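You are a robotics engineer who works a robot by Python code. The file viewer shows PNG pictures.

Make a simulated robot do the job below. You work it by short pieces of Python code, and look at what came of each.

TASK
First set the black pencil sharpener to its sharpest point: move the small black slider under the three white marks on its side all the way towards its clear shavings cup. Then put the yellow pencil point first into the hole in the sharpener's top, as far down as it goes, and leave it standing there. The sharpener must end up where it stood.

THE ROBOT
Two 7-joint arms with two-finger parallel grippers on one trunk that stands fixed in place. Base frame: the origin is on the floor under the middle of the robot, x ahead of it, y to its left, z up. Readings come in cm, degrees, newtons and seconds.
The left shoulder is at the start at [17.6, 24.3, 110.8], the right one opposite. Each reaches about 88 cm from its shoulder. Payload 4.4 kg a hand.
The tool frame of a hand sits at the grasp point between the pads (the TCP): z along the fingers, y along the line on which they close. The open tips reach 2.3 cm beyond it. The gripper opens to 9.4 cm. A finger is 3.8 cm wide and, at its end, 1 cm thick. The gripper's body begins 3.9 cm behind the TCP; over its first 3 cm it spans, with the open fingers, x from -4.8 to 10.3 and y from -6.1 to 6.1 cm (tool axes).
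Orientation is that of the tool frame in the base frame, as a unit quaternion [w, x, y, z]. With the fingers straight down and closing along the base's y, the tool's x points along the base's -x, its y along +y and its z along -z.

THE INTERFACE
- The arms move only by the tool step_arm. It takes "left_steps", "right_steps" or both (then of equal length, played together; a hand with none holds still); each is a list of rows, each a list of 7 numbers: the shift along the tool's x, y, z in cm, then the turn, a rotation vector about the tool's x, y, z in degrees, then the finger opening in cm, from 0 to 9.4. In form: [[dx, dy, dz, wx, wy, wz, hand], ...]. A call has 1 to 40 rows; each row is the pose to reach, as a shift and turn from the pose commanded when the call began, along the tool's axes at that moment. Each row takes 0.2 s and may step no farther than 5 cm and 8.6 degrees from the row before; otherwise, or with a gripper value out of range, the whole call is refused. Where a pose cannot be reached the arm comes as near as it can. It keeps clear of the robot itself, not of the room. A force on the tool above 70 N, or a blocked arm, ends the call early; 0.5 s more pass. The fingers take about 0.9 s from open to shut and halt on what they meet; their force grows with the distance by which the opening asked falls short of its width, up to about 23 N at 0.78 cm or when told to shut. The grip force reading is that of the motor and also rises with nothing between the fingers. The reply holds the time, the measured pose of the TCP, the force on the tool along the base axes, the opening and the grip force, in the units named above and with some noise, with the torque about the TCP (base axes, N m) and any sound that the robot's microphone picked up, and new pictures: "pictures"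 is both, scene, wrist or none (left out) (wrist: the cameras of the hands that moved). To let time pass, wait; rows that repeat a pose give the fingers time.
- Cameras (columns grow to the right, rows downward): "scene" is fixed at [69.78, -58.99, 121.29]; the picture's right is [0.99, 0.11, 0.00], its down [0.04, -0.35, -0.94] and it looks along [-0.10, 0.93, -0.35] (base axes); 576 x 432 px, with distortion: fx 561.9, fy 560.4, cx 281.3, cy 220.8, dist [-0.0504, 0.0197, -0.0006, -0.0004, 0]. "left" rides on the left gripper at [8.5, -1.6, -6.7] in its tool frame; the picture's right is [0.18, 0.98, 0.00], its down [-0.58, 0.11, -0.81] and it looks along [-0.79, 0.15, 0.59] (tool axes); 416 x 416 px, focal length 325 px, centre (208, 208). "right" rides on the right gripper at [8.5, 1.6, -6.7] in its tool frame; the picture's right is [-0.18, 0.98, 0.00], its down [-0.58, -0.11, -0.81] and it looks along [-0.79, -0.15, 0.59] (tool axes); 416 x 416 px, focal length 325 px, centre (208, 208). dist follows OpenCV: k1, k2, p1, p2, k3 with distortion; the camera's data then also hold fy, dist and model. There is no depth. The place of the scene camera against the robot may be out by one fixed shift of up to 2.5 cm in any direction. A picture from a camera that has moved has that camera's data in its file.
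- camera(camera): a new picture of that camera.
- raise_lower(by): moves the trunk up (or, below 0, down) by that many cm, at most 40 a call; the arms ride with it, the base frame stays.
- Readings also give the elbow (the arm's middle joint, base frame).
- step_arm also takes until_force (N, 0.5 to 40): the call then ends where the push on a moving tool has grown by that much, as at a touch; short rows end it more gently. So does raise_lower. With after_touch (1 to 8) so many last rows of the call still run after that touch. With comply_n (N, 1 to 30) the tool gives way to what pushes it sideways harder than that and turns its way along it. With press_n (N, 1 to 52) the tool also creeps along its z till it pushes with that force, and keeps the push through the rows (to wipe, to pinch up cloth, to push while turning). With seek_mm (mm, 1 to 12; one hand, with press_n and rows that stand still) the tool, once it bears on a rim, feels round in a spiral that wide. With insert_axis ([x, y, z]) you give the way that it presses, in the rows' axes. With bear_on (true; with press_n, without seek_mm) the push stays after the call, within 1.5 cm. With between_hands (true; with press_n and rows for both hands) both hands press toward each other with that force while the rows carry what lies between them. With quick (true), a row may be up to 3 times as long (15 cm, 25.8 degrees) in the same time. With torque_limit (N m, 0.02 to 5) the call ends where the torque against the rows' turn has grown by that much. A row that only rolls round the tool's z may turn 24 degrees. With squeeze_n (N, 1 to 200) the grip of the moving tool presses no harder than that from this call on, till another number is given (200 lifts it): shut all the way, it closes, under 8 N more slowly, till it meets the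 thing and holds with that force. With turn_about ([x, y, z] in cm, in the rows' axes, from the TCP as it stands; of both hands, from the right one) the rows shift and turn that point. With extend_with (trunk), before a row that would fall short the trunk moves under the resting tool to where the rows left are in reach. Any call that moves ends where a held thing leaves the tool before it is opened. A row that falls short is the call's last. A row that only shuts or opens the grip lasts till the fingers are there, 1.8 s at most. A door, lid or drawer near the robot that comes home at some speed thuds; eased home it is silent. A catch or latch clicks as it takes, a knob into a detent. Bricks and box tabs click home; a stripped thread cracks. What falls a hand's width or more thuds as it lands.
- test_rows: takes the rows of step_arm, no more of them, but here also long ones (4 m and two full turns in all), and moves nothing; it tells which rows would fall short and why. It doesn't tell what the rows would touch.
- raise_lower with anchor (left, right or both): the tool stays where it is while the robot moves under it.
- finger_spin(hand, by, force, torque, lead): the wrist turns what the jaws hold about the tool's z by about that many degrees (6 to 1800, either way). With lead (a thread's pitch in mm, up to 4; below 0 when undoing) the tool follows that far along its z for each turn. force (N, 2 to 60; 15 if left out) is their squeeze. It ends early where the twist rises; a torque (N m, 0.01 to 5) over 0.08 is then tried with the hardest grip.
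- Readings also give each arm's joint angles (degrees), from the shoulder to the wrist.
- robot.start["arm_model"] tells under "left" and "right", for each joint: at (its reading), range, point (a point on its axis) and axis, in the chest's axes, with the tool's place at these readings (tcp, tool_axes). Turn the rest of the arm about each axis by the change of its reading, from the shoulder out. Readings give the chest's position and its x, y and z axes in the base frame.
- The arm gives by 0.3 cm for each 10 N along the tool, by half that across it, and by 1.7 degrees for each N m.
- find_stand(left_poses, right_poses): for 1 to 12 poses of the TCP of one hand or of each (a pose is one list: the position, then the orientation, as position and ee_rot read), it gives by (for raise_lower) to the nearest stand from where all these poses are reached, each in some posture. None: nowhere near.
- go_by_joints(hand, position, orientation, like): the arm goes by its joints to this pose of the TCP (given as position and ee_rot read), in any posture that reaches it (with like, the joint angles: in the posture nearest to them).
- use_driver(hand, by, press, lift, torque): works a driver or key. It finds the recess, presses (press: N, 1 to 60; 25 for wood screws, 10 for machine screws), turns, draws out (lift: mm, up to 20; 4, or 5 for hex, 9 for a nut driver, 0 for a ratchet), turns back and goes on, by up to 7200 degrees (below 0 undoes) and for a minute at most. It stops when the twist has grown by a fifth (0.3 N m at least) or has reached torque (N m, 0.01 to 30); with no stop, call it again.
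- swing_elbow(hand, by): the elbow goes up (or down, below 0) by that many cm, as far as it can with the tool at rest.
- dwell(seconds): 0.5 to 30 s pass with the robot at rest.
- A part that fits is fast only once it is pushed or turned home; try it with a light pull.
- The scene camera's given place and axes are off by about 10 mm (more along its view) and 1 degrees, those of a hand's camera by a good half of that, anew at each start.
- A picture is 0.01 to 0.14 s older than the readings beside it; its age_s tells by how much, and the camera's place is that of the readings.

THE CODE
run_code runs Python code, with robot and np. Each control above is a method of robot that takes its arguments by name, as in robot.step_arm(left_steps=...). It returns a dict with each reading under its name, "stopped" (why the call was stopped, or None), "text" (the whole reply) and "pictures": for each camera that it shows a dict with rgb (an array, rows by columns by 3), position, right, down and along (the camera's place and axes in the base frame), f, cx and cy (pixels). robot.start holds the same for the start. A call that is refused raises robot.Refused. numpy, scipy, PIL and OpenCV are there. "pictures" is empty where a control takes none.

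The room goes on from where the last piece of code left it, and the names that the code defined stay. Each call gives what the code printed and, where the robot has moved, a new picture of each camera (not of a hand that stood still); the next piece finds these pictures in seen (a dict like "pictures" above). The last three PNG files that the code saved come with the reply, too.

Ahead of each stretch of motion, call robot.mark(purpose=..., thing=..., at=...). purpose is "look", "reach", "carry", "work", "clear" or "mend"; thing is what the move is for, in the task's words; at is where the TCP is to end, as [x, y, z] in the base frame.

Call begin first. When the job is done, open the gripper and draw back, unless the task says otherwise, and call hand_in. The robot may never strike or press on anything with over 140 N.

Request:
begin()

```text
The code runs in /workdir/runs/start0.
t: 0.0
left_position: [51.78, 36.95, 104.42]
left_ee_rot: [0.0, 0.0, 1.0, 0.0]
left_contact_force: [-0.3, 0.3, 0.9]
left_moment: [-0.05, -0.01, 0.03]
left_width: 9.41
left_finger_force: 0.1
left_joint angles: [36.8, 101.8, 2.3, 127.3, 105.2, -93.1, 47.4]
left_elbow: [26.16, 60.21, 118.27]
right_position: [48.26, -13.7, 110.01]
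right_ee_rot: [-0.001, 0.001, 1.0, -0.001]
right_contact_force: [0.4, 0.1, -0.5]
right_moment: [0.02, -0.02, 0.01]
right_width: 9.42
right_finger_force: 0.0
right_joint angles: [102.5, 65.1, -42.5, 134.6, -69.3, 107.1, -83.6]
right_elbow: [48.96, -46.7, 115.13]
trunk travel left (down, up): [-12.7, 26.2]
chest position: [14.49, -0.06, 111.9]
chest axes: [[0.8983, -0.0002, -0.4393], [0.0002, 1.0, 0.0], [0.4393, -0.0001, 0.8983]]
at 0 s; pictures: scene, right, left
```

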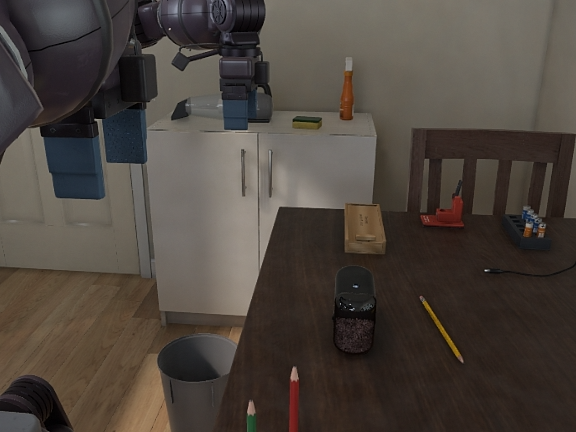

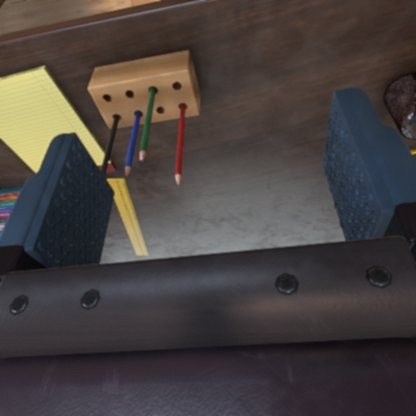

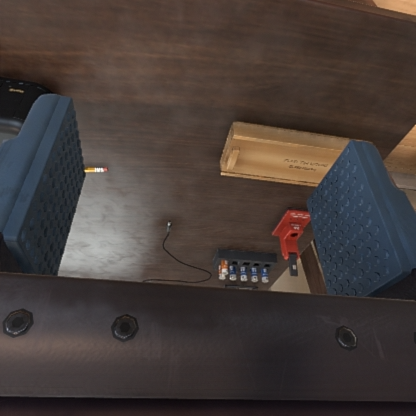

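```python
import numpy as np, cv2
from PIL import Image
print(robot.start.keys())
P=robot.start['pictures']
for k,v in P.items():
    print(k,{a:(b if a!='rgb' else b.shape) for a,b in v.items()})
print(robot.start['arm_model'])
def crop(pic,box,s,name,gamma=1.0):
    a=pic['rgb'] if isinstance(pic,dict) else pic
    a=a[box[1]:box[3],box[0]:box[2]]
    a=(255*(a/255.)**gamma).astype(np.uint8)
    a=cv2.resize(a,None,fx=s,fy=s,interpolation=cv2.INTER_CUBIC)
    Image.fromarray(a).save(name)
crop(P['scene'],(310,250,480,380),6,'a.png',0.6)
crop(P['left'],(0,40,140,220),5,'b.png',0.6)
crop(P['right'],(316,40,416,180),6,'c.png',0.6)
```

```text
dict_keys(['stopped', 'text', 't', 'left_position', 'left_ee_rot', 'left_contact_force', 'left_moment', 'left_width', 'left_finger_force', 'left_joint angles', 'left_elbow', 'right_position', 'right_ee_rot', 'right_contact_force', 'right_moment', 'right_width', 'right_finger_force', 'right_joint angles', 'right_elbow', 'trunk travel left (down, up)', 'chest position', 'chest axes', 'pictures', 'arm_model'])
scene {'position': array([ 69.78, -58.99, 121.29]), 'right': array([0.9939, 0.1099, 0.    ]), 'down': array([ 0.0388, -0.3511, -0.9355]), 'along': array([-0.1028,  0.9299, -0.3533]), 'f': 561.9, 'cx': 281.3, 'cy': 220.8, 'fy': 560.4, 'dist': array([-0.0504,  0.0197, -0.0006, -0.0004,  0.    ]), 'model': 'radial', 'age_s': 0.039, 'rgb': (432, 576, 3)}
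right {'position': array([ 39.9 , -12.09, 116.93]), 'right': array([ 1.857e-01,  9.826e-01, -7.000e-04]), 'down': array([ 0.5814, -0.1093,  0.8063]), 'along': array([ 0.7921, -0.15  , -0.5916]), 'f': 324.9, 'cx': 208.0, 'cy': 208.0, 'age_s': 0.036, 'rgb': (416, 416, 3)}
left {'position': array([ 43.32,  35.42, 111.28]), 'right': array([-1.827e-01,  9.832e-01, -5.000e-04]), 'down': array([0.5817, 0.1086, 0.8061]), 'along': array([ 0.7926,  0.1469, -0.5918]), 'f': 324.9, 'cx': 208.0, 'cy': 208.0, 'age_s': 0.039, 'rgb': (416, 416, 3)}
{'left': {'at': [36.77, 101.84, 2.34, 127.28, 105.18, -93.09, 47.35], 'range': [[-66.0, 170.0], [-23.0, 147.0], [-147.0, 147.0], [2.0, 144.0], [-164.0, 164.0], [-115.0, 115.0], [-172.0, 172.0]], 'point': [[2.0, 17.08, 0.0], [3.31, 24.35, 0.42], [3.93, 35.28, 2.92], [7.86, 60.21, 10.67], [15.94, 54.18, 16.21], [29.66, 36.91, 24.33], [32.07, 36.91, 19.39]], 'axis': [[0.0, -0.9553, -0.2955], [0.8011, -0.1769, 0.5718], [-0.0558, -0.9732, -0.2229], [0.6282, 0.1393, -0.7655], [-0.5837, 0.7349, -0.3452], [-0.661, -0.677, -0.3236], [-0.4394, -0.0003, 0.8983]], 'slides': [False, False, False, False, False, False, False], 'tcp': [36.78, 36.92, 9.77], 'tool_axes': [[-0.8983, 0.0007, -0.4394], [0.0005, 1.0, 0.0006], [0.4394, 0.0003, -0.8983]]}, 'right': {'at': [102.47, 65.11, -42.45, 134.58, -69.34, 107.11, -83.59], 'range': [[-66.0, 170.0], [-23.0, 147.0], [-147.0, 147.0], [2.0, 144.0], [-164.0, 164.0], [-115.0, 115.0], [-172.0, 172.0]], 'point': [[2.0, -17.08, 0.0], [4.13, -23.69, 2.54], [11.48, -31.18, 6.55], [29.68, -46.49, 18.01], [29.41, -35.99, 22.69], [24.14, -13.66, 27.8], [26.55, -13.66, 22.86]], 'axis': [[0.0, -0.9553, 0.2955], [0.216, -0.2885, -0.9328], [0.6544, -0.6663, 0.3576], [-0.6805, -0.3126, 0.6628], [-0.2244, 0.9499, 0.2177], [-0.8928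, -0.1108, -0.4366], [0.4393, -0.0002, -0.8983]], 'slides': [False, False, False, False, False, False, False], 'tcp': [31.25, -13.67, 13.25], 'tool_axes': [[-0.8983, 0.0009, -0.4393], [0.0009, 1.0, 0.0002], [0.4393, -0.0002, -0.8983]]}}
at 0 s; pictures: a.png, b.png, c.png
```

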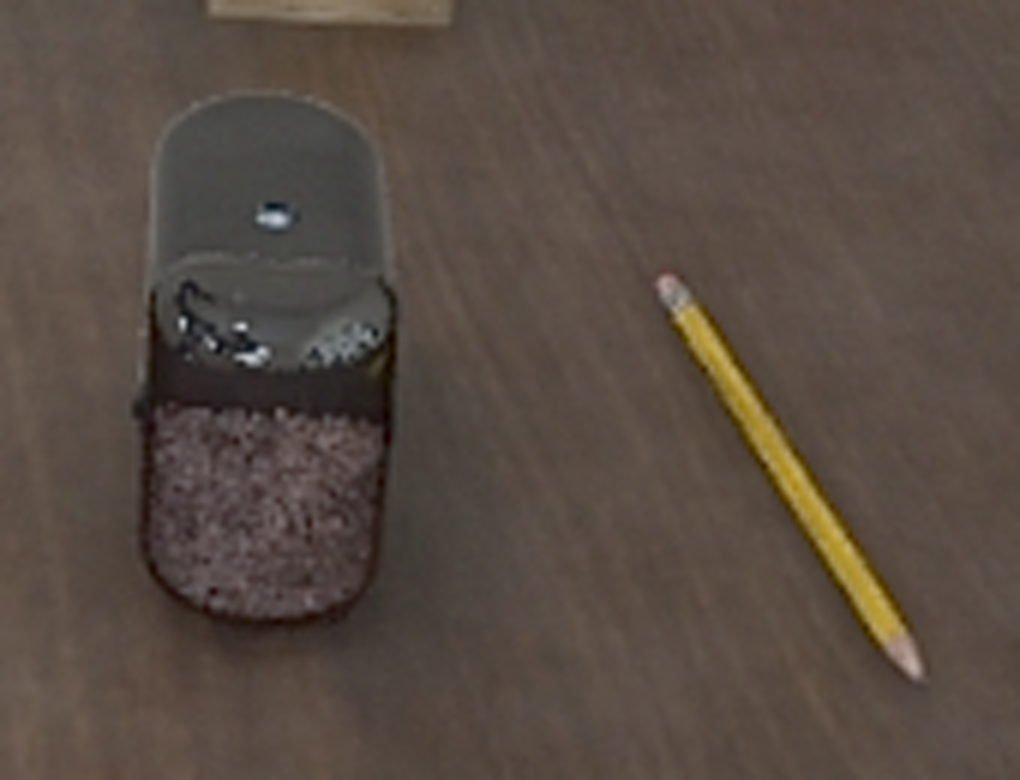

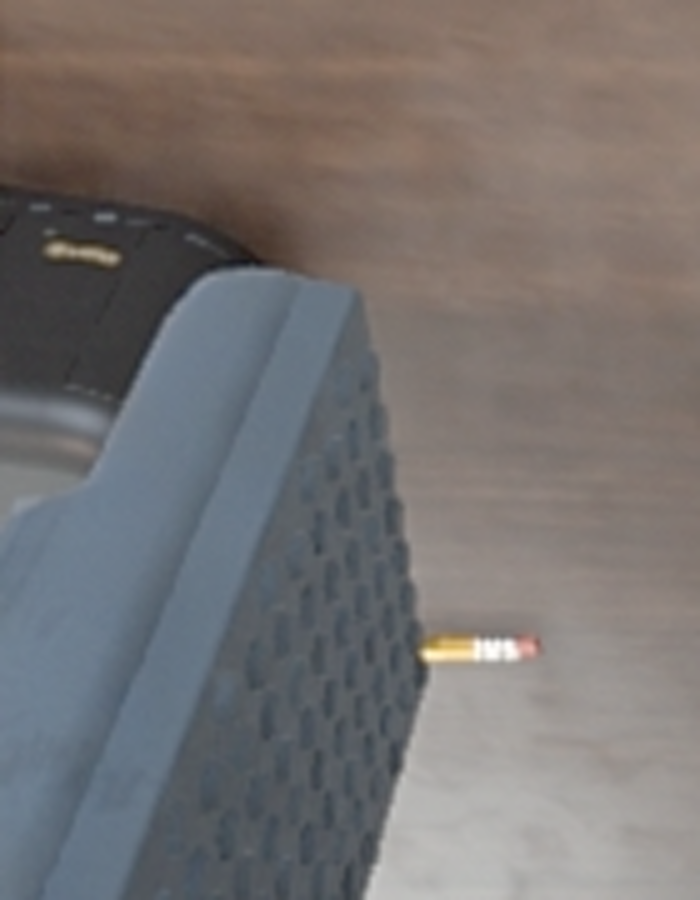

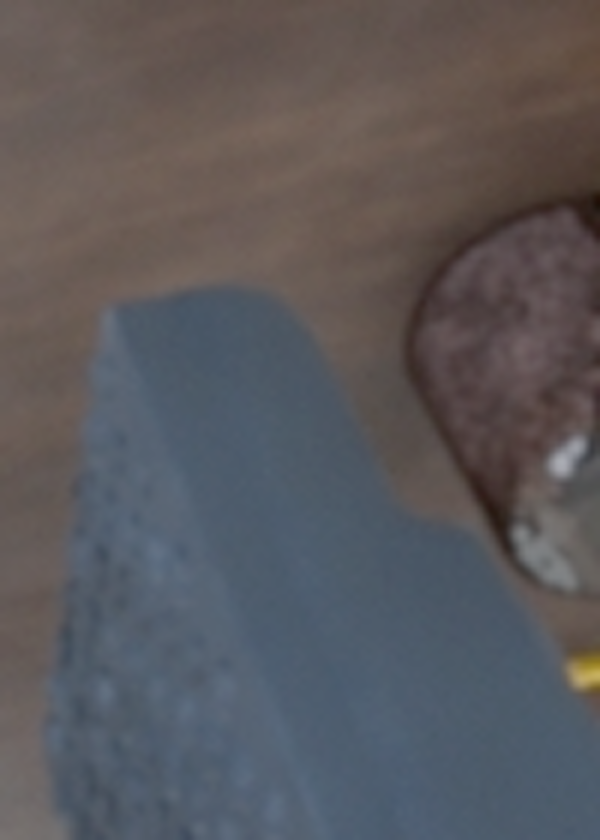

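```python
from scipy.spatial.transform import Rotation as Rot, Slerp
np.set_printoptions(precision=2,suppress=True)
def ray(p,u,v):
    fx=p['f'];fy=p.get('fy',fx)
    if 'dist' in p:
        K=np.array([[fx,0,p['cx']],[0,fy,p['cy']],[0,0,1.]])
        x,y=cv2.undistortPoints(np.array([[[u,v]]],float),K,np.array(p['dist'],float))[0,0]
    else: x,y=(u-p['cx'])/fx,(v-p['cy'])/fy
    d=np.array(p['along'])+x*np.array(p['right'])+y*np.array(p['down'])
    return np.array(p['position'],float),d/np.linalg.norm(d)
def proj(p,X):
    X=np.atleast_2d(np.array(X,float))-p['position']
    R=np.array([p['right'],p['down'],p['along']])
    c=X@R.T
    x=c[:,0]/c[:,2];y=c[:,1]/c[:,2]
    if 'dist' in p:
        k1,k2,p1,p2,k3=p['dist'];r=x*x+y*y
        f=1+k1*r+k2*r*r
        x,y=x*f+2*p1*x*y+p2*(r+2*x*x),y*f+p1*(r+2*y*y)+2*p2*x*y
    return np.squeeze(np.c_[p['f']*x+p['cx'],p.get('fy',p['f'])*y+p['cy']])
def tri(*rs):
    A=np.zeros((3,3));b=np.zeros(3)
    for o,d in rs:
        M=np.eye(3)-np.outer(d,d);A+=M;b+=M@o
    X=np.linalg.solve(A,b)
    return X,[round(float(np.linalg.norm(np.cross(X-o,d))),2) for o,d in rs]
def onz(p,u,v,z):
    o,d=ray(p,u,v);return o+d*(z-o[2])/d[2]
def avg(cam,n=8):
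    ps=[robot.camera(camera=cam)['pictures'][cam] for i in range(n)]
    p=dict(ps[-1]);p['rgb']=np.mean([q['rgb'].astype(float) for q in ps],0)
    for k in('position','right','down','along'): p[k]=np.mean([q[k] for q in ps],0)
    return p
S0=avg('scene');L0=avg('left');R0=avg('right')
print('eraser',tri(ray(S0,420.4,295.8),ray(L0,107,168.6)))
print('usb',tri(ray(S0,484,269),ray(L0,169.5,222)))
print('red tip',tri(ray(S0,294.5,366),ray(R0,178,185)))
print('green tip',tri(ray(S0,251.5,400),ray(R0,141.5,161)))
crop(S0,(320,255,400,365),9,'a.png',0.5)
crop(S0,(0,0,576,432),2,'b.png',0.7)
crop(L0,(0,0,416,416),2.5,'c.png',0.7)
```

```text
eraser (array([83.66, 26.64, 75.96]), [0.3, 0.3])
usb (array([96.58, 37.71, 76.29]), [0.3, 0.3])
red tip (array([ 66.45, -20.38,  93.71]), [0.21, 0.21])
green tip (array([ 63.31, -23.58,  92.51]), [0.26, 0.26])
at 0 s; pictures: a.png, b.png, c.png
```

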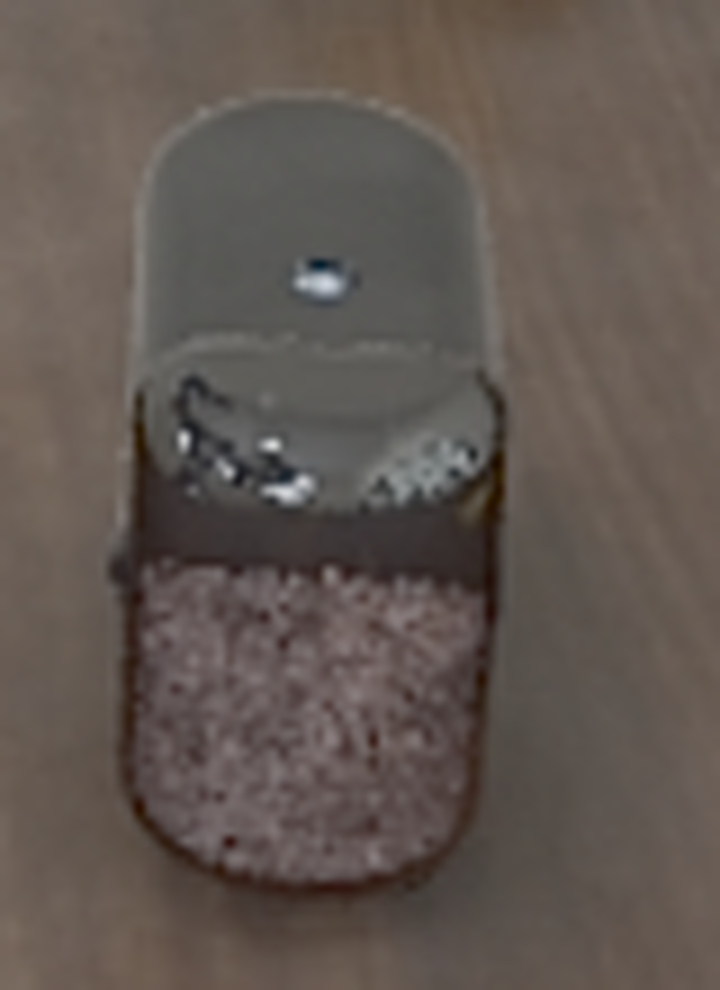

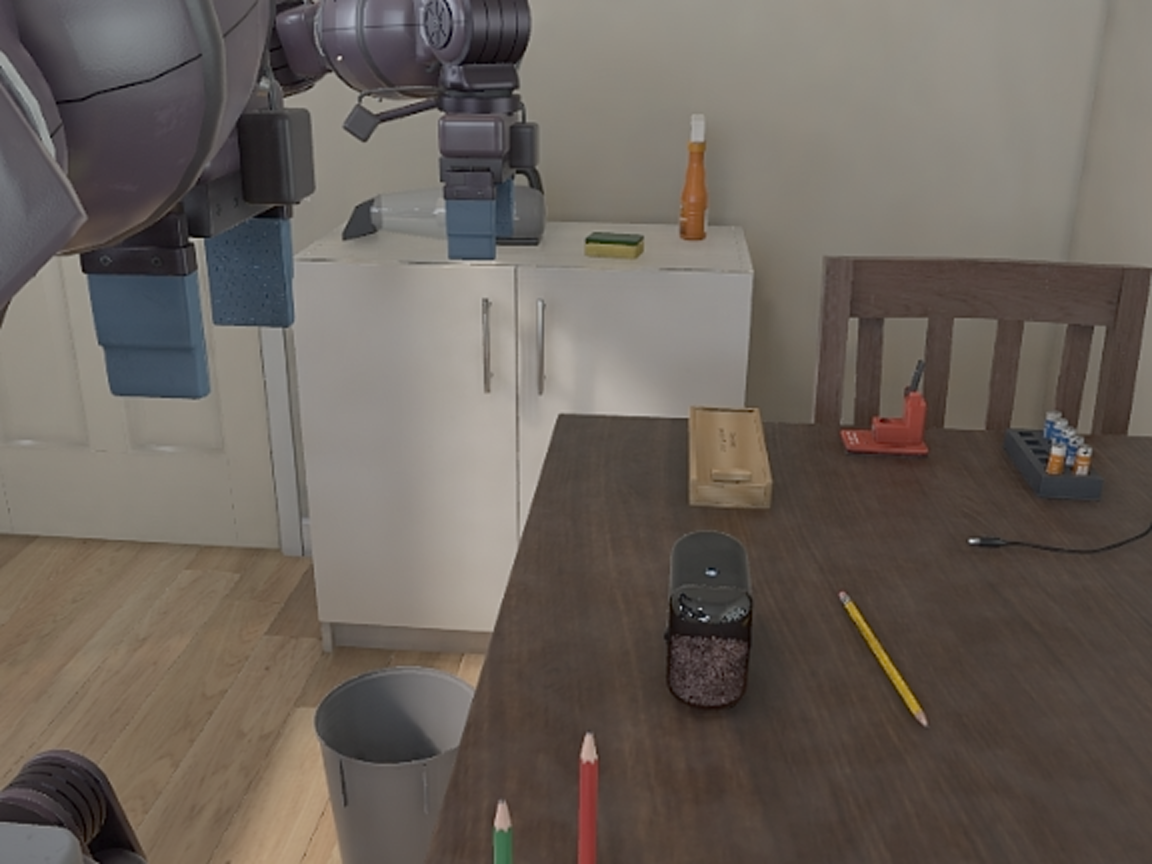

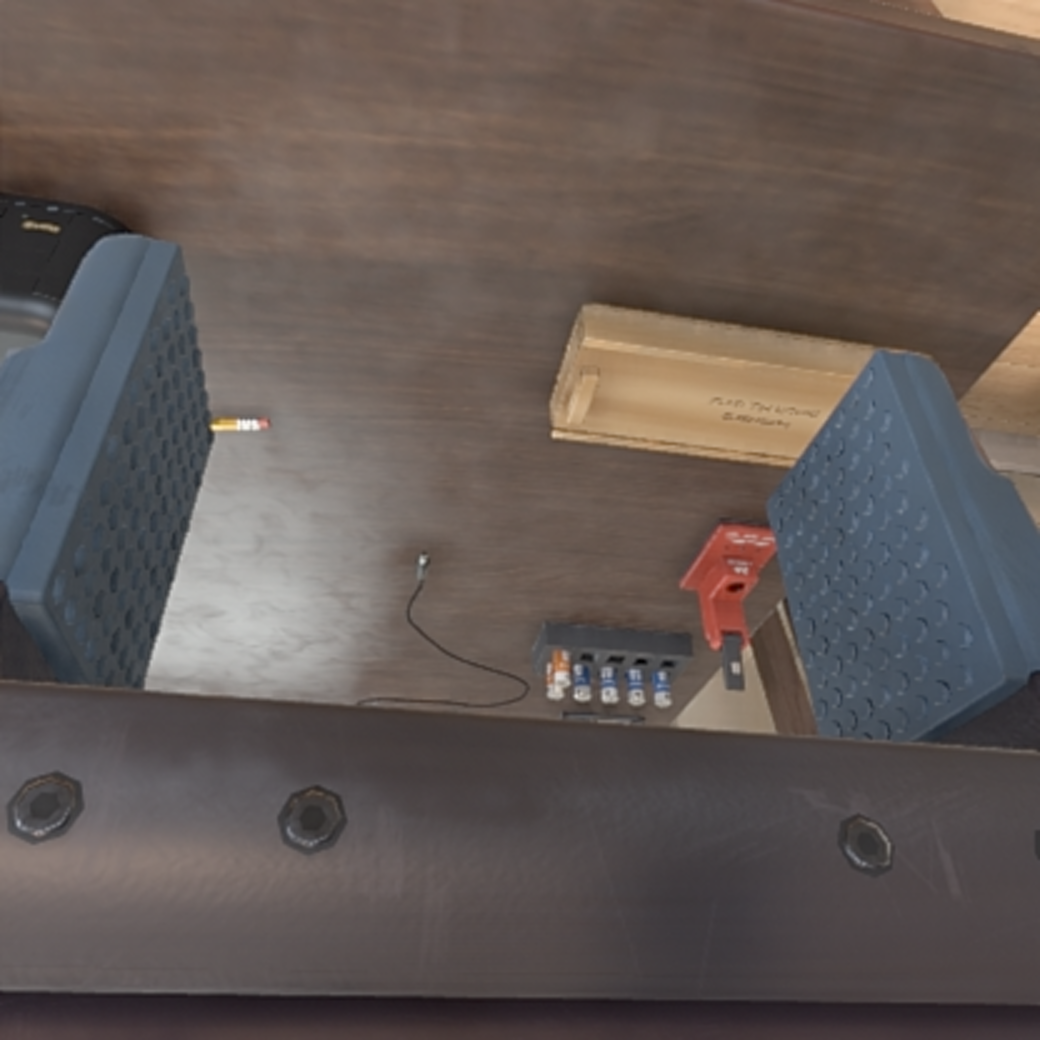

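```python
for nm,t in (('L',np.array([51.78,36.95,104.42])),('R',np.array([48.26,-13.7,110.01]))):
    for dy in (-5.7,-4.7,4.7):
        print(nm,dy,[proj(S0,t+[dx,dy,-2.3])*2 for dx in(-1.9,1.9)])
for nm,t,p in (('L',np.array([51.78,36.95,104.42]),L0),('R',np.array([48.26,-13.7,110.01]),R0)):
    for dy in (-5.7,-4.7,4.7,5.7):
        print(nm,dy,[proj(p,t+[dx,dy,-2.3]) for dx in(-1.9,1.9)])
for z in (75,76):
    print(z,'eraser',onz(S0,420.4,295.8,z+.4),'tip',onz(S0,463.5,364,z+.4))
    print('front bottom',onz(S0,354,353.5,z),'table corner',onz(S0,279.5,206.5,z),onz(S0,218,425,z))
    print(onz(L0,12,78,z),onz(L0,50,92,z),onz(R0,384,97,z),onz(R0,410,73,z))
    print('box',onz(S0,345.5,252.5,z),onz(S0,384.5,253.5,z),onz(L0,234,122,z))
for z in (81,82,83,84):
    print(z,'hole',onz(S0,355.5,285.5,z),'back',onz(S0,354,265,z),'L',onz(S0,334.5,290,z),'R',onz(S0,375.5,290,z))
crop(R0,(0,0,416,416),2.5,'c.png',0.7)
crop(L0,(0,60,80,160),10,'b.png',0.5)
```

```text
L -5.7 [array([443.26, 266.32]), array([488.63, 267.32])]
L -4.7 [array([445.76, 263.87]), array([490.69, 264.85])]
L 4.7 [array([467.06, 243.  ]), array([508.23, 243.81])]
R -5.7 [array([ 83.37, 388.33]), array([174.5 , 391.52])]
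R -4.7 [array([ 95.83, 380.73]), array([185.25, 383.77])]
R 4.7 [array([192.35, 322.01]), array([268.31, 324.03])]
L -5.7 [array([36.14, 77.47]), array([ 58.57, 162.82])]
L -4.7 [array([70.08, 82.83]), array([ 84.5 , 166.01])]
L 4.7 [array([346.89, 126.56]), array([302.63, 192.79])]
L 5.7 [array([372.49, 130.61]), array([323.42, 195.35])]
R -5.7 [array([ 41.58, 127.83]), array([ 91.32, 193.17])]
R -4.7 [array([ 67.13, 123.7 ]), array([112.09, 190.57])]
R 4.7 [array([344.36,  78.92]), array([330.55, 163.25])]
R 5.7 [array([378.47,  73.4 ]), array([356.58, 160.  ])]
75 eraser [84.1  28.18 75.4 ] tip [87.72  8.57 75.4 ]
front bottom [72.64 10.21 75.  ] table corner [54.75 72.89 75.  ] [56.41 -6.61 75.  ]
[69.92 15.98 75.  ] [71.12 20.15 75.  ] [73.45  8.19 75.  ] [70.02 10.81 75.  ]
box [71.27 46.13 75.  ] [79.13 46.47 75.  ] [71.44 44.29 75.  ]
76 eraser [83.79 26.28 76.4 ] tip [87.33  7.1  76.4 ]
front bottom [72.58  8.71 76.  ] table corner [55.07 70.04 76.  ] [56.7  -7.74 76.  ]
[69.18 16.52 76.  ] [70.35 20.58 76.  ] [72.65  7.71 76.  ] [69.3  10.26 76.  ]
box [71.24 43.86 76.  ] [78.93 44.19 76.  ] [70.66 44.04 76.  ]
81 hole [72.68 19.91 81.  ] back [72.52 27.44 81.  ] L [69.46 18.06 81.  ] R [75.71 18.73 81.  ]
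82 hole [72.6  17.95 82.  ] back [72.45 25.29 82.  ] L [69.47 16.15 82.  ] R [75.56 16.8  82.  ]
83 hole [72.53 16.   83.  ] back [72.38 23.15 83.  ] L [69.47 14.23 83.  ] R [75.42 14.87 83.  ]
84 hole [72.46 14.04 84.  ] back [72.31 21.   84.  ] L [69.48 12.32 84.  ] R [75.27 12.94 84.  ]
at 0 s; pictures: c.png, b.png
```

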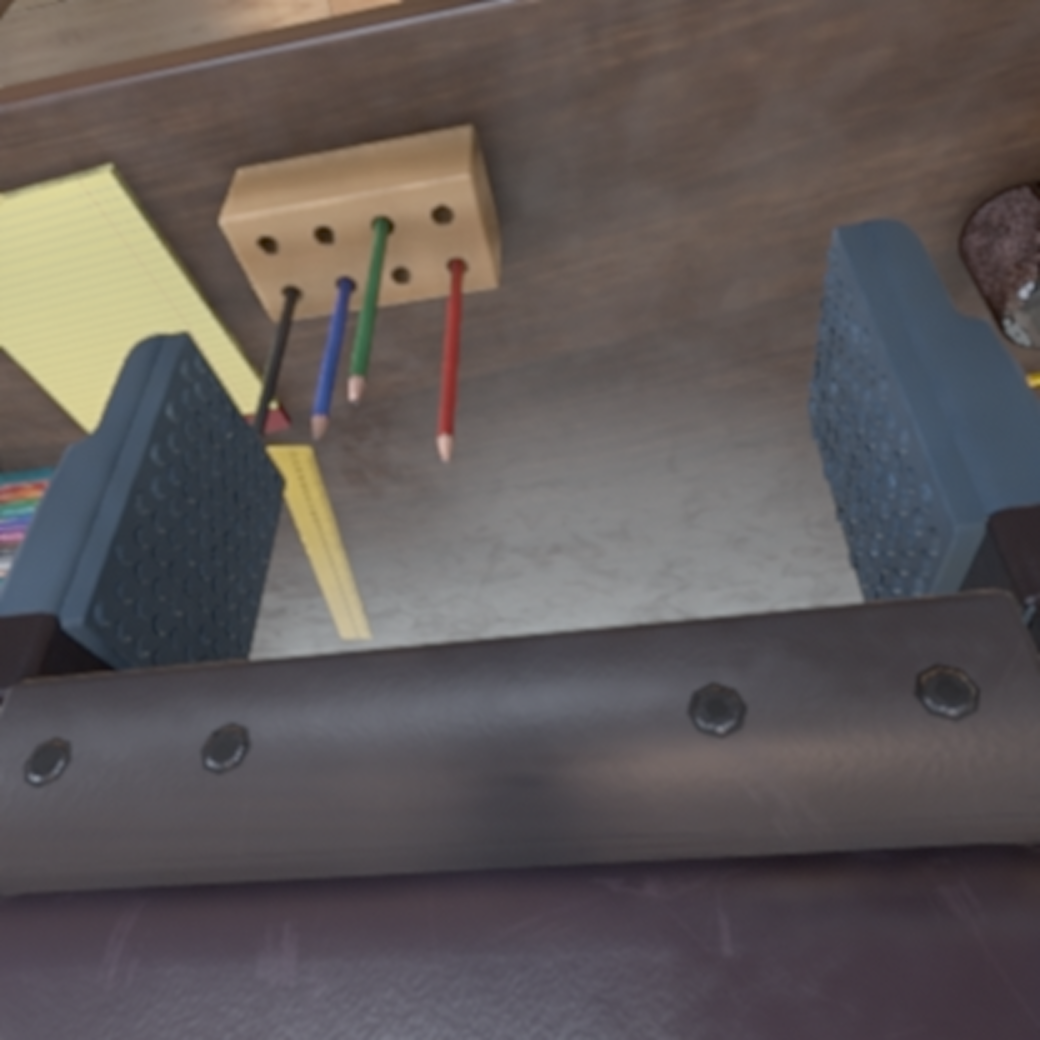

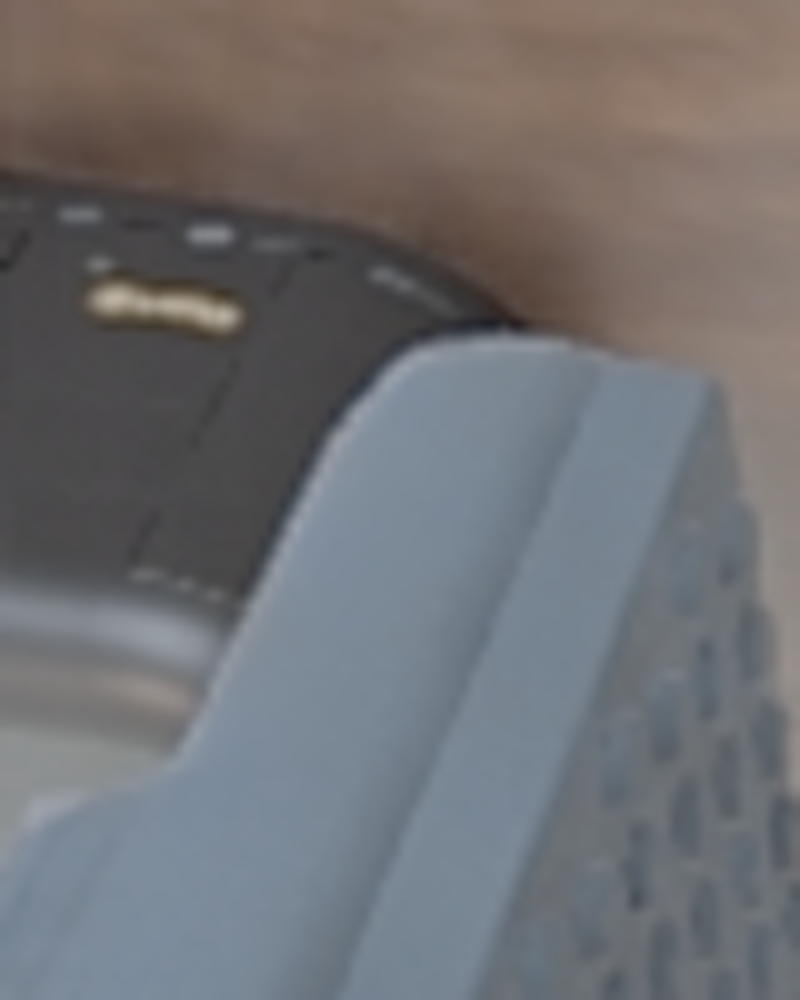

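```python
def q2R(q): return Rot.from_quat([q[1],q[2],q[3],q[0]])
def R2q(R):
    q=R.as_quat();return [float(q[3]),float(q[0]),float(q[1]),float(q[2])]
def axesR(x,z):
    z=np.array(z,float);z/=np.linalg.norm(z);x=np.array(x,float);x-=z*(x@z);x/=np.linalg.norm(x)
    return Rot.from_matrix(np.c_[x,np.cross(z,x),z])
def Rz(d): return Rot.from_euler('z',d,degrees=True)
def Rx(d): return Rot.from_euler('x',d,degrees=True)
def Ry(d): return Rot.from_euler('y',d,degrees=True)
DOWN=q2R([0,0,1,0])
st=robot.start
cmd={h:[np.array(st[h+'_position'],float),q2R(st[h+'_ee_rot']),9.4] for h in('left','right')}
last=st
def ease(n):
    t=np.arange(1,n+1)/n;return t*t*(3-2*t)
def bez(pts,s):
    pts=[np.array(p,float) for p in pts]
    while len(pts)>1: pts=[a+(b-a)*s for a,b in zip(pts,pts[1:])]
    return pts[0]
def path(h,p,R=None,w=None,n=10,via=(),lin=False,rs=(0,1)):
    p0,R0_,w0=cmd[h]
    R=R0_ if R is None else R; w=w0 if w is None else w
    sl=Slerp([0,1],Rot.concatenate([R0_,R]))
    t=np.arange(1,n+1)/n
    ss=t if lin else ease(n)
    tr=np.clip((t-rs[0])/(rs[1]-rs[0]),0,1); sr=tr if lin else tr*tr*(3-2*tr)
    return [(bez([p0,*via,p],s),sl(r),w0+(w-w0)*r) for s,r in zip(ss,sr)]
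def rows(h,poses):
    p0,R0_,_=cmd[h]
    return [[*map(float,R0_.inv().apply(p-p0)),*map(float,(R0_.inv()*R).as_rotvec(degrees=True)),float(w)] for p,R,w in poses]
def steps(h,poses):
    a=[tuple(cmd[h])]+list(poses)
    return max(np.linalg.norm(x[0]-y[0]) for x,y in zip(a,a[1:])),max(np.degrees((x[1].inv()*y[1]).magnitude()) for x,y in zip(a,a[1:]))
def test(**k):
    for h in k: print(h,'max step',steps(h,k[h]))
    print(robot.test_rows(**{h+'_steps':rows(h,k[h]) for h in k})['text'])
def go(left=None,right=None,**kw):
    global last
    k={h:v for h,v in(('left',left),('right',right)) if v is not None}
    r=robot.step_arm(**{h+'_steps':rows(h,k[h]) for h in k},**kw)
    for h in k:
        if r['stopped'] or 'press_n' in kw or 'comply_n' in kw: cmd[h]=[np.array(r[h+'_position'],float),q2R(r[h+'_ee_rot']),k[h][-1][2]]
        else: cmd[h]=list(k[h][-1])
    last=r;print(r['text']);return r
RR=Ry(-25)*DOWN
RL=Rx(-20)*Rz(-90)*DOWN
print(RR.as_matrix(),RL.as_matrix())
pl=path('left',[72.3,26,91],RL,9.4,n=18,via=[[66,33,102]])
pr=path('right',[60.5,11,85],RR,9.4,n=18,via=[[52,6,100]])
test(left=pl,right=pr)
Rg=Rz(-80)*DOWN
Ri=axesR([0,0,1],[np.cos(-.5),np.sin(-.5),0])
print(robot.find_stand(left_poses=[[72.3,20,82,*R2q(RL)],[84.8,21,77.9,*R2q(Rg)],[71,17,98,*R2q(Ri)],[71,17,91,*R2q(Ri)]],right_poses=[[66.5,11,80,*R2q(RR)]])['text'])
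```

```text
[[-0.91  0.    0.42]
 [ 0.    1.    0.  ]
 [-0.42  0.   -0.91]] [[-0.    1.   -0.  ]
 [ 0.94  0.   -0.34]
 [-0.34 -0.   -0.94]]
left max step (np.float64(2.2336482553759005), np.float64(7.612538319447479))
right max step (np.float64(3.124449848606573), np.float64(2.084312635232177))
every row is in reach
by: -10.0
at 0 s; pictures: scene
```

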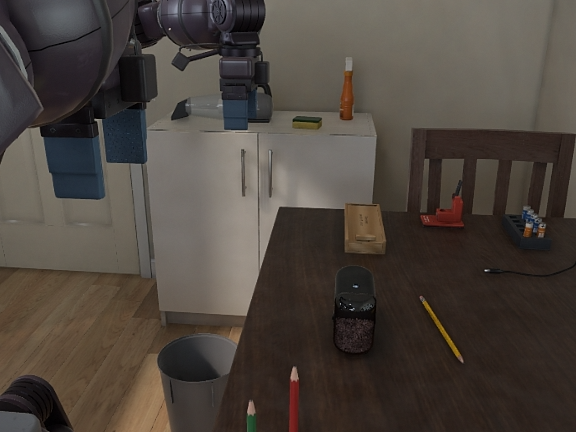

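```python
for nm,ps in (('hold',[72.3,20,82,*R2q(RL)]),('grasp',[84.8,21,77.9,*R2q(Rg)]),('ins hi',[71,17,98,*R2q(Ri)]),('ins lo',[71,17,91,*R2q(Ri)])):
    print(nm,robot.find_stand(left_poses=[ps])['text'])
print(robot.find_stand(right_poses=[[66.5,11,80,*R2q(RR)]])['text'])
AM=robot.start['arm_model']
def fk(h,q,r=None):
    r=r or last;m=AM[h]
    C=np.array(r['chest axes']).T;c=np.array(r['chest position'])
    R=np.eye(3);t=np.zeros(3);pts=[]
    for a,p,ax,qq in zip(m['at'],m['point'],m['axis'],q):
        ax=np.array(ax);ax/=np.linalg.norm(ax);p=np.array(p)
        pts.append(c+C@(R@p+t))
        Q=Rot.from_rotvec(ax*np.radians(qq-a)).as_matrix()
        t=R@(p-Q@p)+t;R=R@Q
    return c+C@(R@m['tcp']+t),Rot.from_matrix(C@R@np.array(m['tool_axes']).T),pts
from scipy.optimize import least_squares
def ik(h,p,R,q0,r=None):
    lo,hi=np.array(AM[h]['range']).T
    q0=np.clip(q0,lo+.01,hi-.01)
    def f(q):
        a,b,_=fk(h,q,r);return np.r_[a-p,(R.inv()*b).as_rotvec(degrees=True)*.5,(q-q0)*.01]
    s=least_squares(f,q0,bounds=(lo,hi));return s.x,np.linalg.norm(s.fun[:6])
def sim(h,poses,q=None,every=3):
    q=np.array(last[h+'_joint angles']) if q is None else q
    for i,(p,R,w) in enumerate(poses):
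        q,e=ik(h,p,R,q)
        if i%every==every-1 or i==len(poses)-1:
            pts=fk(h,q)[2];print(i,q.round(),round(e,2),'elbow',pts[3].round(),'wrist',pts[5].round())
    return q
ql=sim('left',pl);qr=sim('right',pr)
sim('left',[(np.array([84.8,21,77.9]),Rg,3)],ql)
```

```text
hold by: 0.0
grasp by: -10.0
ins hi by: 0.0
ins lo by: 0.0
by: 0.0
2 [ 47.  96.  -6. 125. 102. -96.  42.] 0.01 elbow [ 28.  60. 115.] wrist [ 54.  37. 120.]
5 [ 57.  86. -14. 119.  95. -99.  25.] 0.0 elbow [ 33.  59. 110.] wrist [ 58.  36. 119.]
8 [ 63.  76. -20. 111.  90. -98.   1.] 0.0 elbow [ 37.  56. 105.] wrist [ 63.  35. 116.]
11 [ 66.  68. -24. 103.  87. -95. -24.] 0.0 elbow [ 41.  53. 102.] wrist [ 68.  34. 112.]
14 [ 68.  62. -28.  96.  86. -93. -43.] 0.0 elbow [ 43.  50. 100.] wrist [ 71.  32. 108.]
17 [ 69.  60. -29.  93.  85. -92. -51.] 0.0 elbow [43. 49. 99.] wrist [ 72.  32. 106.]
2 [104.  60. -46. 134. -74. 106. -80.] 0.0 elbow [ 51. -44. 114.] wrist [ 48. -11. 125.]
5 [105.  49. -54. 130. -87. 105. -77.] 0.0 elbow [ 54. -38. 112.] wrist [ 49.  -4. 121.]
8 [ 104.   39.  -64.  123. -103.  102.  -76.] 0.0 elbow [ 56. -31. 109.] wrist [ 50.   2. 115.]
11 [ 103.   31.  -72.  113. -117.   97.  -78.] 0.0 elbow [ 56. -27. 106.] wrist [ 51.   7. 108.]
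14 [ 102.   27.  -77.  105. -126.   92.  -80.] 0.0 elbow [ 56. -24. 104.] wrist [ 53.  10. 102.]
17 [ 101.   25.  -79.  102. -130.   90.  -80.] 0.0 elbow [ 56. -23. 103.] wrist [ 54.  11. 100.]
0 [ 86.  36. -48.  49.  63. -86. -54.] 0.03 elbow [53. 34. 98.] wrist [85. 21. 94.]
at 0 s; pictures: scene
```

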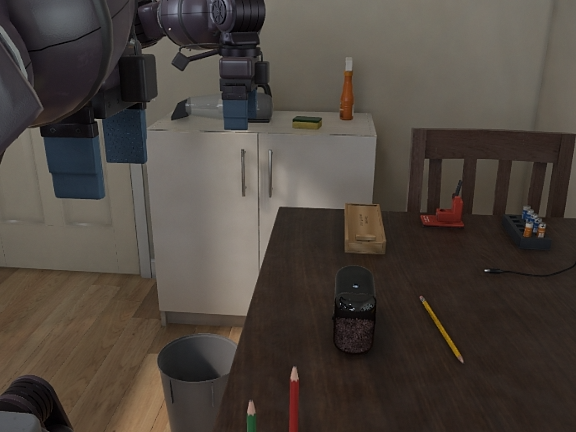

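```python
robot.mark(purpose='reach',thing='black pencil sharpener and its slider',at=[60.5,11,85])
r=go(left=pl,right=pr)
S1=avg('scene');L1=avg('left');R1=avg('right')
crop(R1,(0,0,416,280),3,'a.png',0.6)
crop(L1,(0,0,416,300),3,'b.png',0.6)
```

```text
t: 4.1
left_position: [72.24, 26.03, 91.2]
left_ee_rot: [0.122, 0.697, 0.696, -0.12]
left_contact_force: [-0.1, 0.1, 0.6]
left_moment: [0.04, -0.04, -0.01]
left_width: 9.41
left_finger_force: 0.1
left_joint angles: [68.9, 59.6, -29.0, 92.8, 84.9, -92.0, -50.8]
left_elbow: [43.04, 49.44, 98.98]
right_position: [60.51, 11.04, 85.1]
right_ee_rot: [0.217, -0.001, 0.976, 0.0]
right_contact_force: [-0.3, 0.3, -0.5]
right_moment: [0.01, 0.01, 0.0]
right_width: 9.42
right_finger_force: 0.0
right_joint angles: [104.1, 25.5, -82.9, 101.5, -126.8, 86.8, -78.3]
right_elbow: [56.16, -23.34, 105.16]
left joints allow a turn about the tool's z of: [120.0, -230.0]
right joints allow a turn about the tool's z of: [280.0, -110.0]
trunk travel left (down, up): [-12.7, 26.2]
chest position: [14.49, -0.07, 111.9]
chest axes: [[0.8983, 0.0, -0.4394], [0.0, 1.0, 0.0001], [0.4394, -0.0001, 0.8983]]
at 4 s; pictures: scene, right, left, a.png, b.png
```

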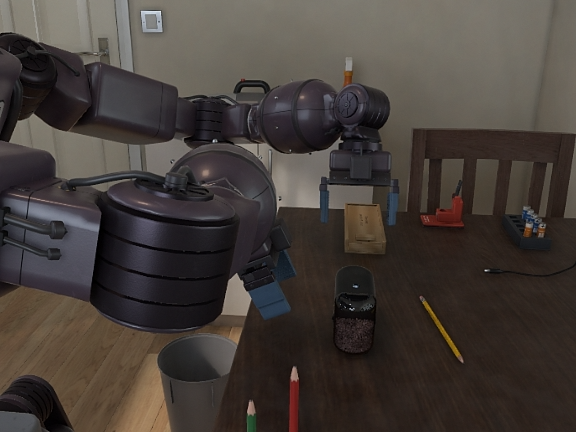

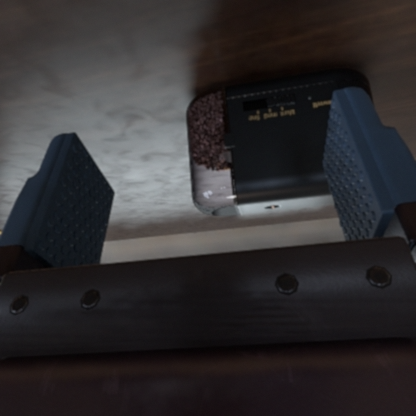

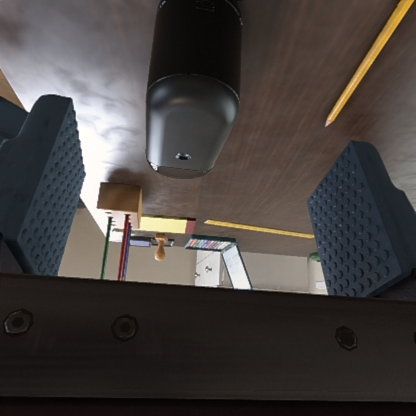

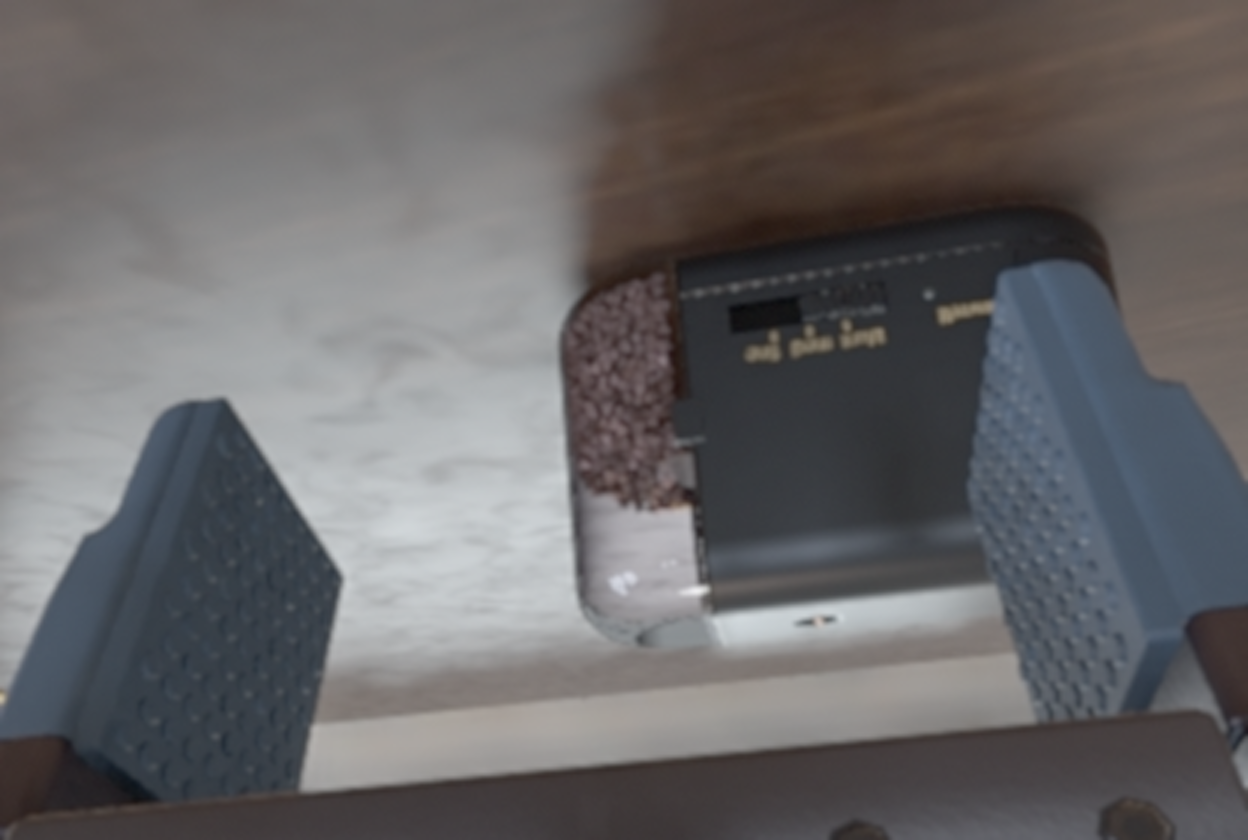

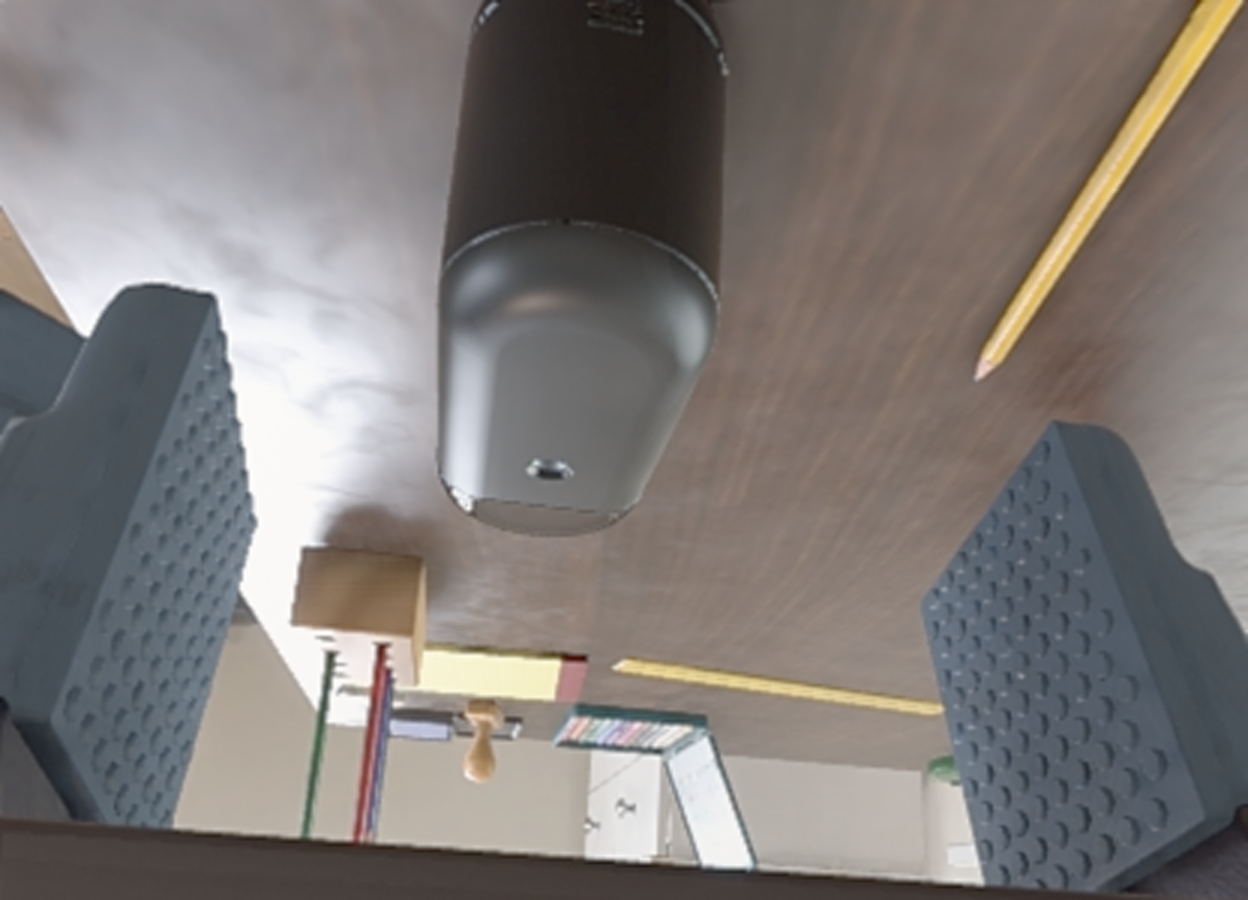

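```python
R1=avg('right',24);L1=avg('left',12)
def zoom(pic,box,s,name,lo=0,hi=255,gamma=1.0,grid=10,pts=None):
    a=pic['rgb'][box[1]:box[3],box[0]:box[2]].astype(float)
    a=cv2.resize(a,None,fx=s,fy=s,interpolation=cv2.INTER_CUBIC)
    a=np.ascontiguousarray((255*np.clip((a-lo)/(hi-lo),0,1)**gamma).astype(np.uint8))
    if grid:
        for u in range(-(-box[0]//grid)*grid,box[2],grid):
            x=int((u-box[0]+.5)*s);cv2.line(a,(x,0),(x,8),(0,255,0),1);cv2.putText(a,str(u),(x-12,20),0,.4,(0,255,0),1)
            for v in range(-(-box[1]//grid)*grid,box[3],grid):
                cv2.circle(a,(x,int((v-box[1]+.5)*s)),1,(0,255,0),-1)
        for v in range(-(-box[1]//grid)*grid,box[3],grid):
            y=int((v-box[1]+.5)*s);cv2.line(a,(0,y),(8,y),(0,255,0),1);cv2.putText(a,str(v),(10,y+4),0,.4,(0,255,0),1)
    if pts is not None:
        for u,v in np.atleast_2d(pts): cv2.circle(a,(int((u-box[0]+.5)*s),int((v-box[1]+.5)*s)),3,(255,0,0),1)
    Image.fromarray(a).save(name)
zoom(R1,(220,75,320,130),12,'a.png',0,60,0.8)
zoom(L1,(165,140,205,180),20,'b.png',0,255,0.8)
zoom(R1,(250,190,295,220),20,'c.png',0,255,0.8)
print('hole',tri(ray(L1,182.8,156),ray(R1,271.8,206.6)),tri(ray(S1,355.5,285.5),ray(R1,271.8,206.6)))
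print('pencil tip',tri(ray(L1,325,126.3),ray(S1,463.5,363)))
print('green/red')
```

```text
hole (array([72.06, 13.61, 83.68]), [0.12, 0.12]) (array([72.41, 13.81, 83.78]), [0.3, 0.3])
pencil tip (array([87.38,  8.11, 75.72]), [0.25, 0.25])
green/red
at 4 s; pictures: a.png, b.png, c.png
```

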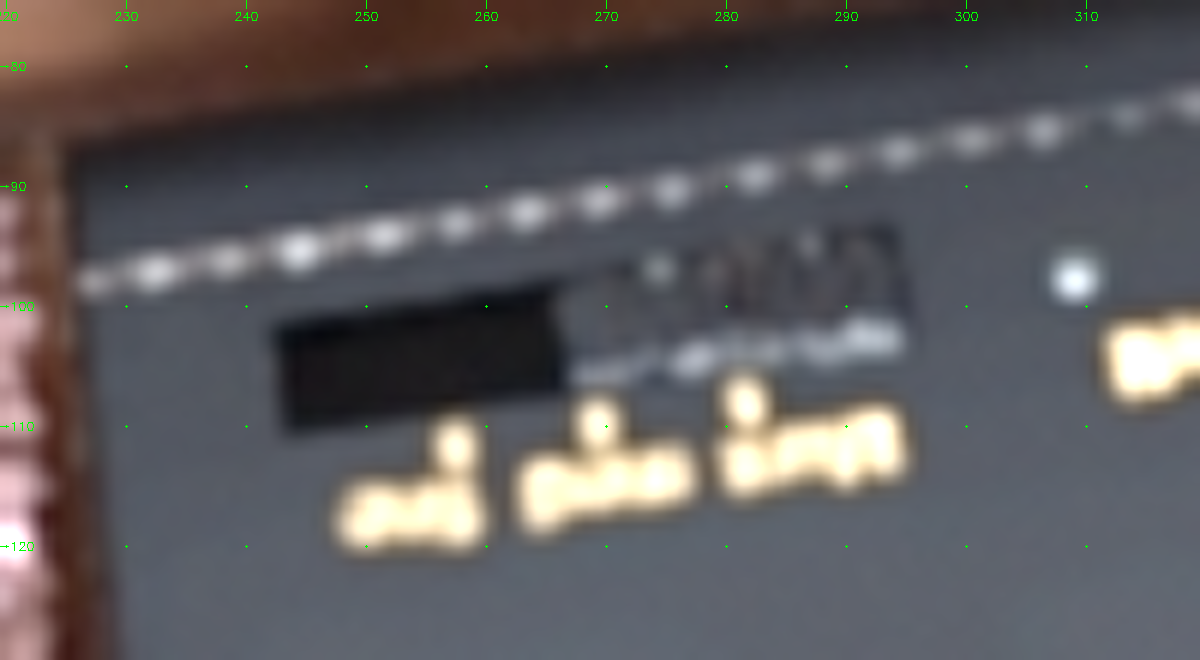

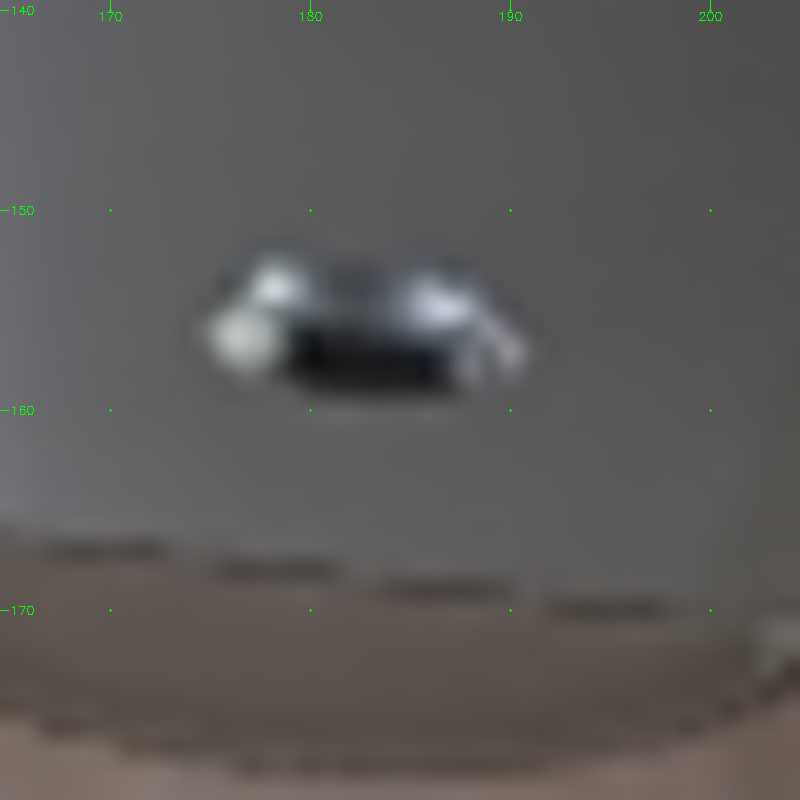

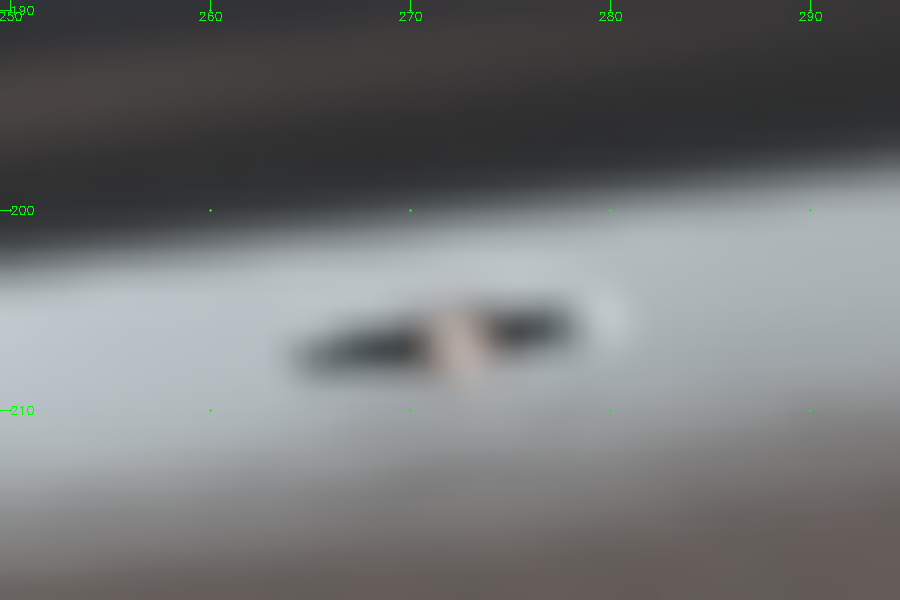

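```python
def tile(items,name,cols=2):
    ims=[]
    for it in items:
        pic,box,s=it[:3];kw=it[3] if len(it)>3 else {}
        zoom(pic,box,s,'/tmp/t.jpg',**kw);ims.append(np.array(Image.open('/tmp/t.jpg')))
    H=max(i.shape[0] for i in ims);W=max(i.shape[1] for i in ims)
    n=-(-len(ims)//cols);o=np.zeros((H*n,W*cols,3),np.uint8)
    for k,i in enumerate(ims): o[k//cols*H:k//cols*H+i.shape[0],k%cols*W:k%cols*W+i.shape[1]]=i
    Image.fromarray(o).save(name)
g=dict(gamma=.6,hi=200)
tile([(R1,(10,110,130,280),5,g),(R1,(296,75,416,245),5,g)],'a.png')
tile([(L0,(0,85,120,255),5,g),(L0,(296,125,416,295),5,g)],'b.png')
tile([(S0,(35,110,160,210),5,g),(S0,(210,80,272,135),9,g),(S1,(310,170,410,235),6,g),(S1,(240,250,310,325),6,g)],'c.png')
```

```text
at 4 s; pictures: a.png, b.png, c.png
```

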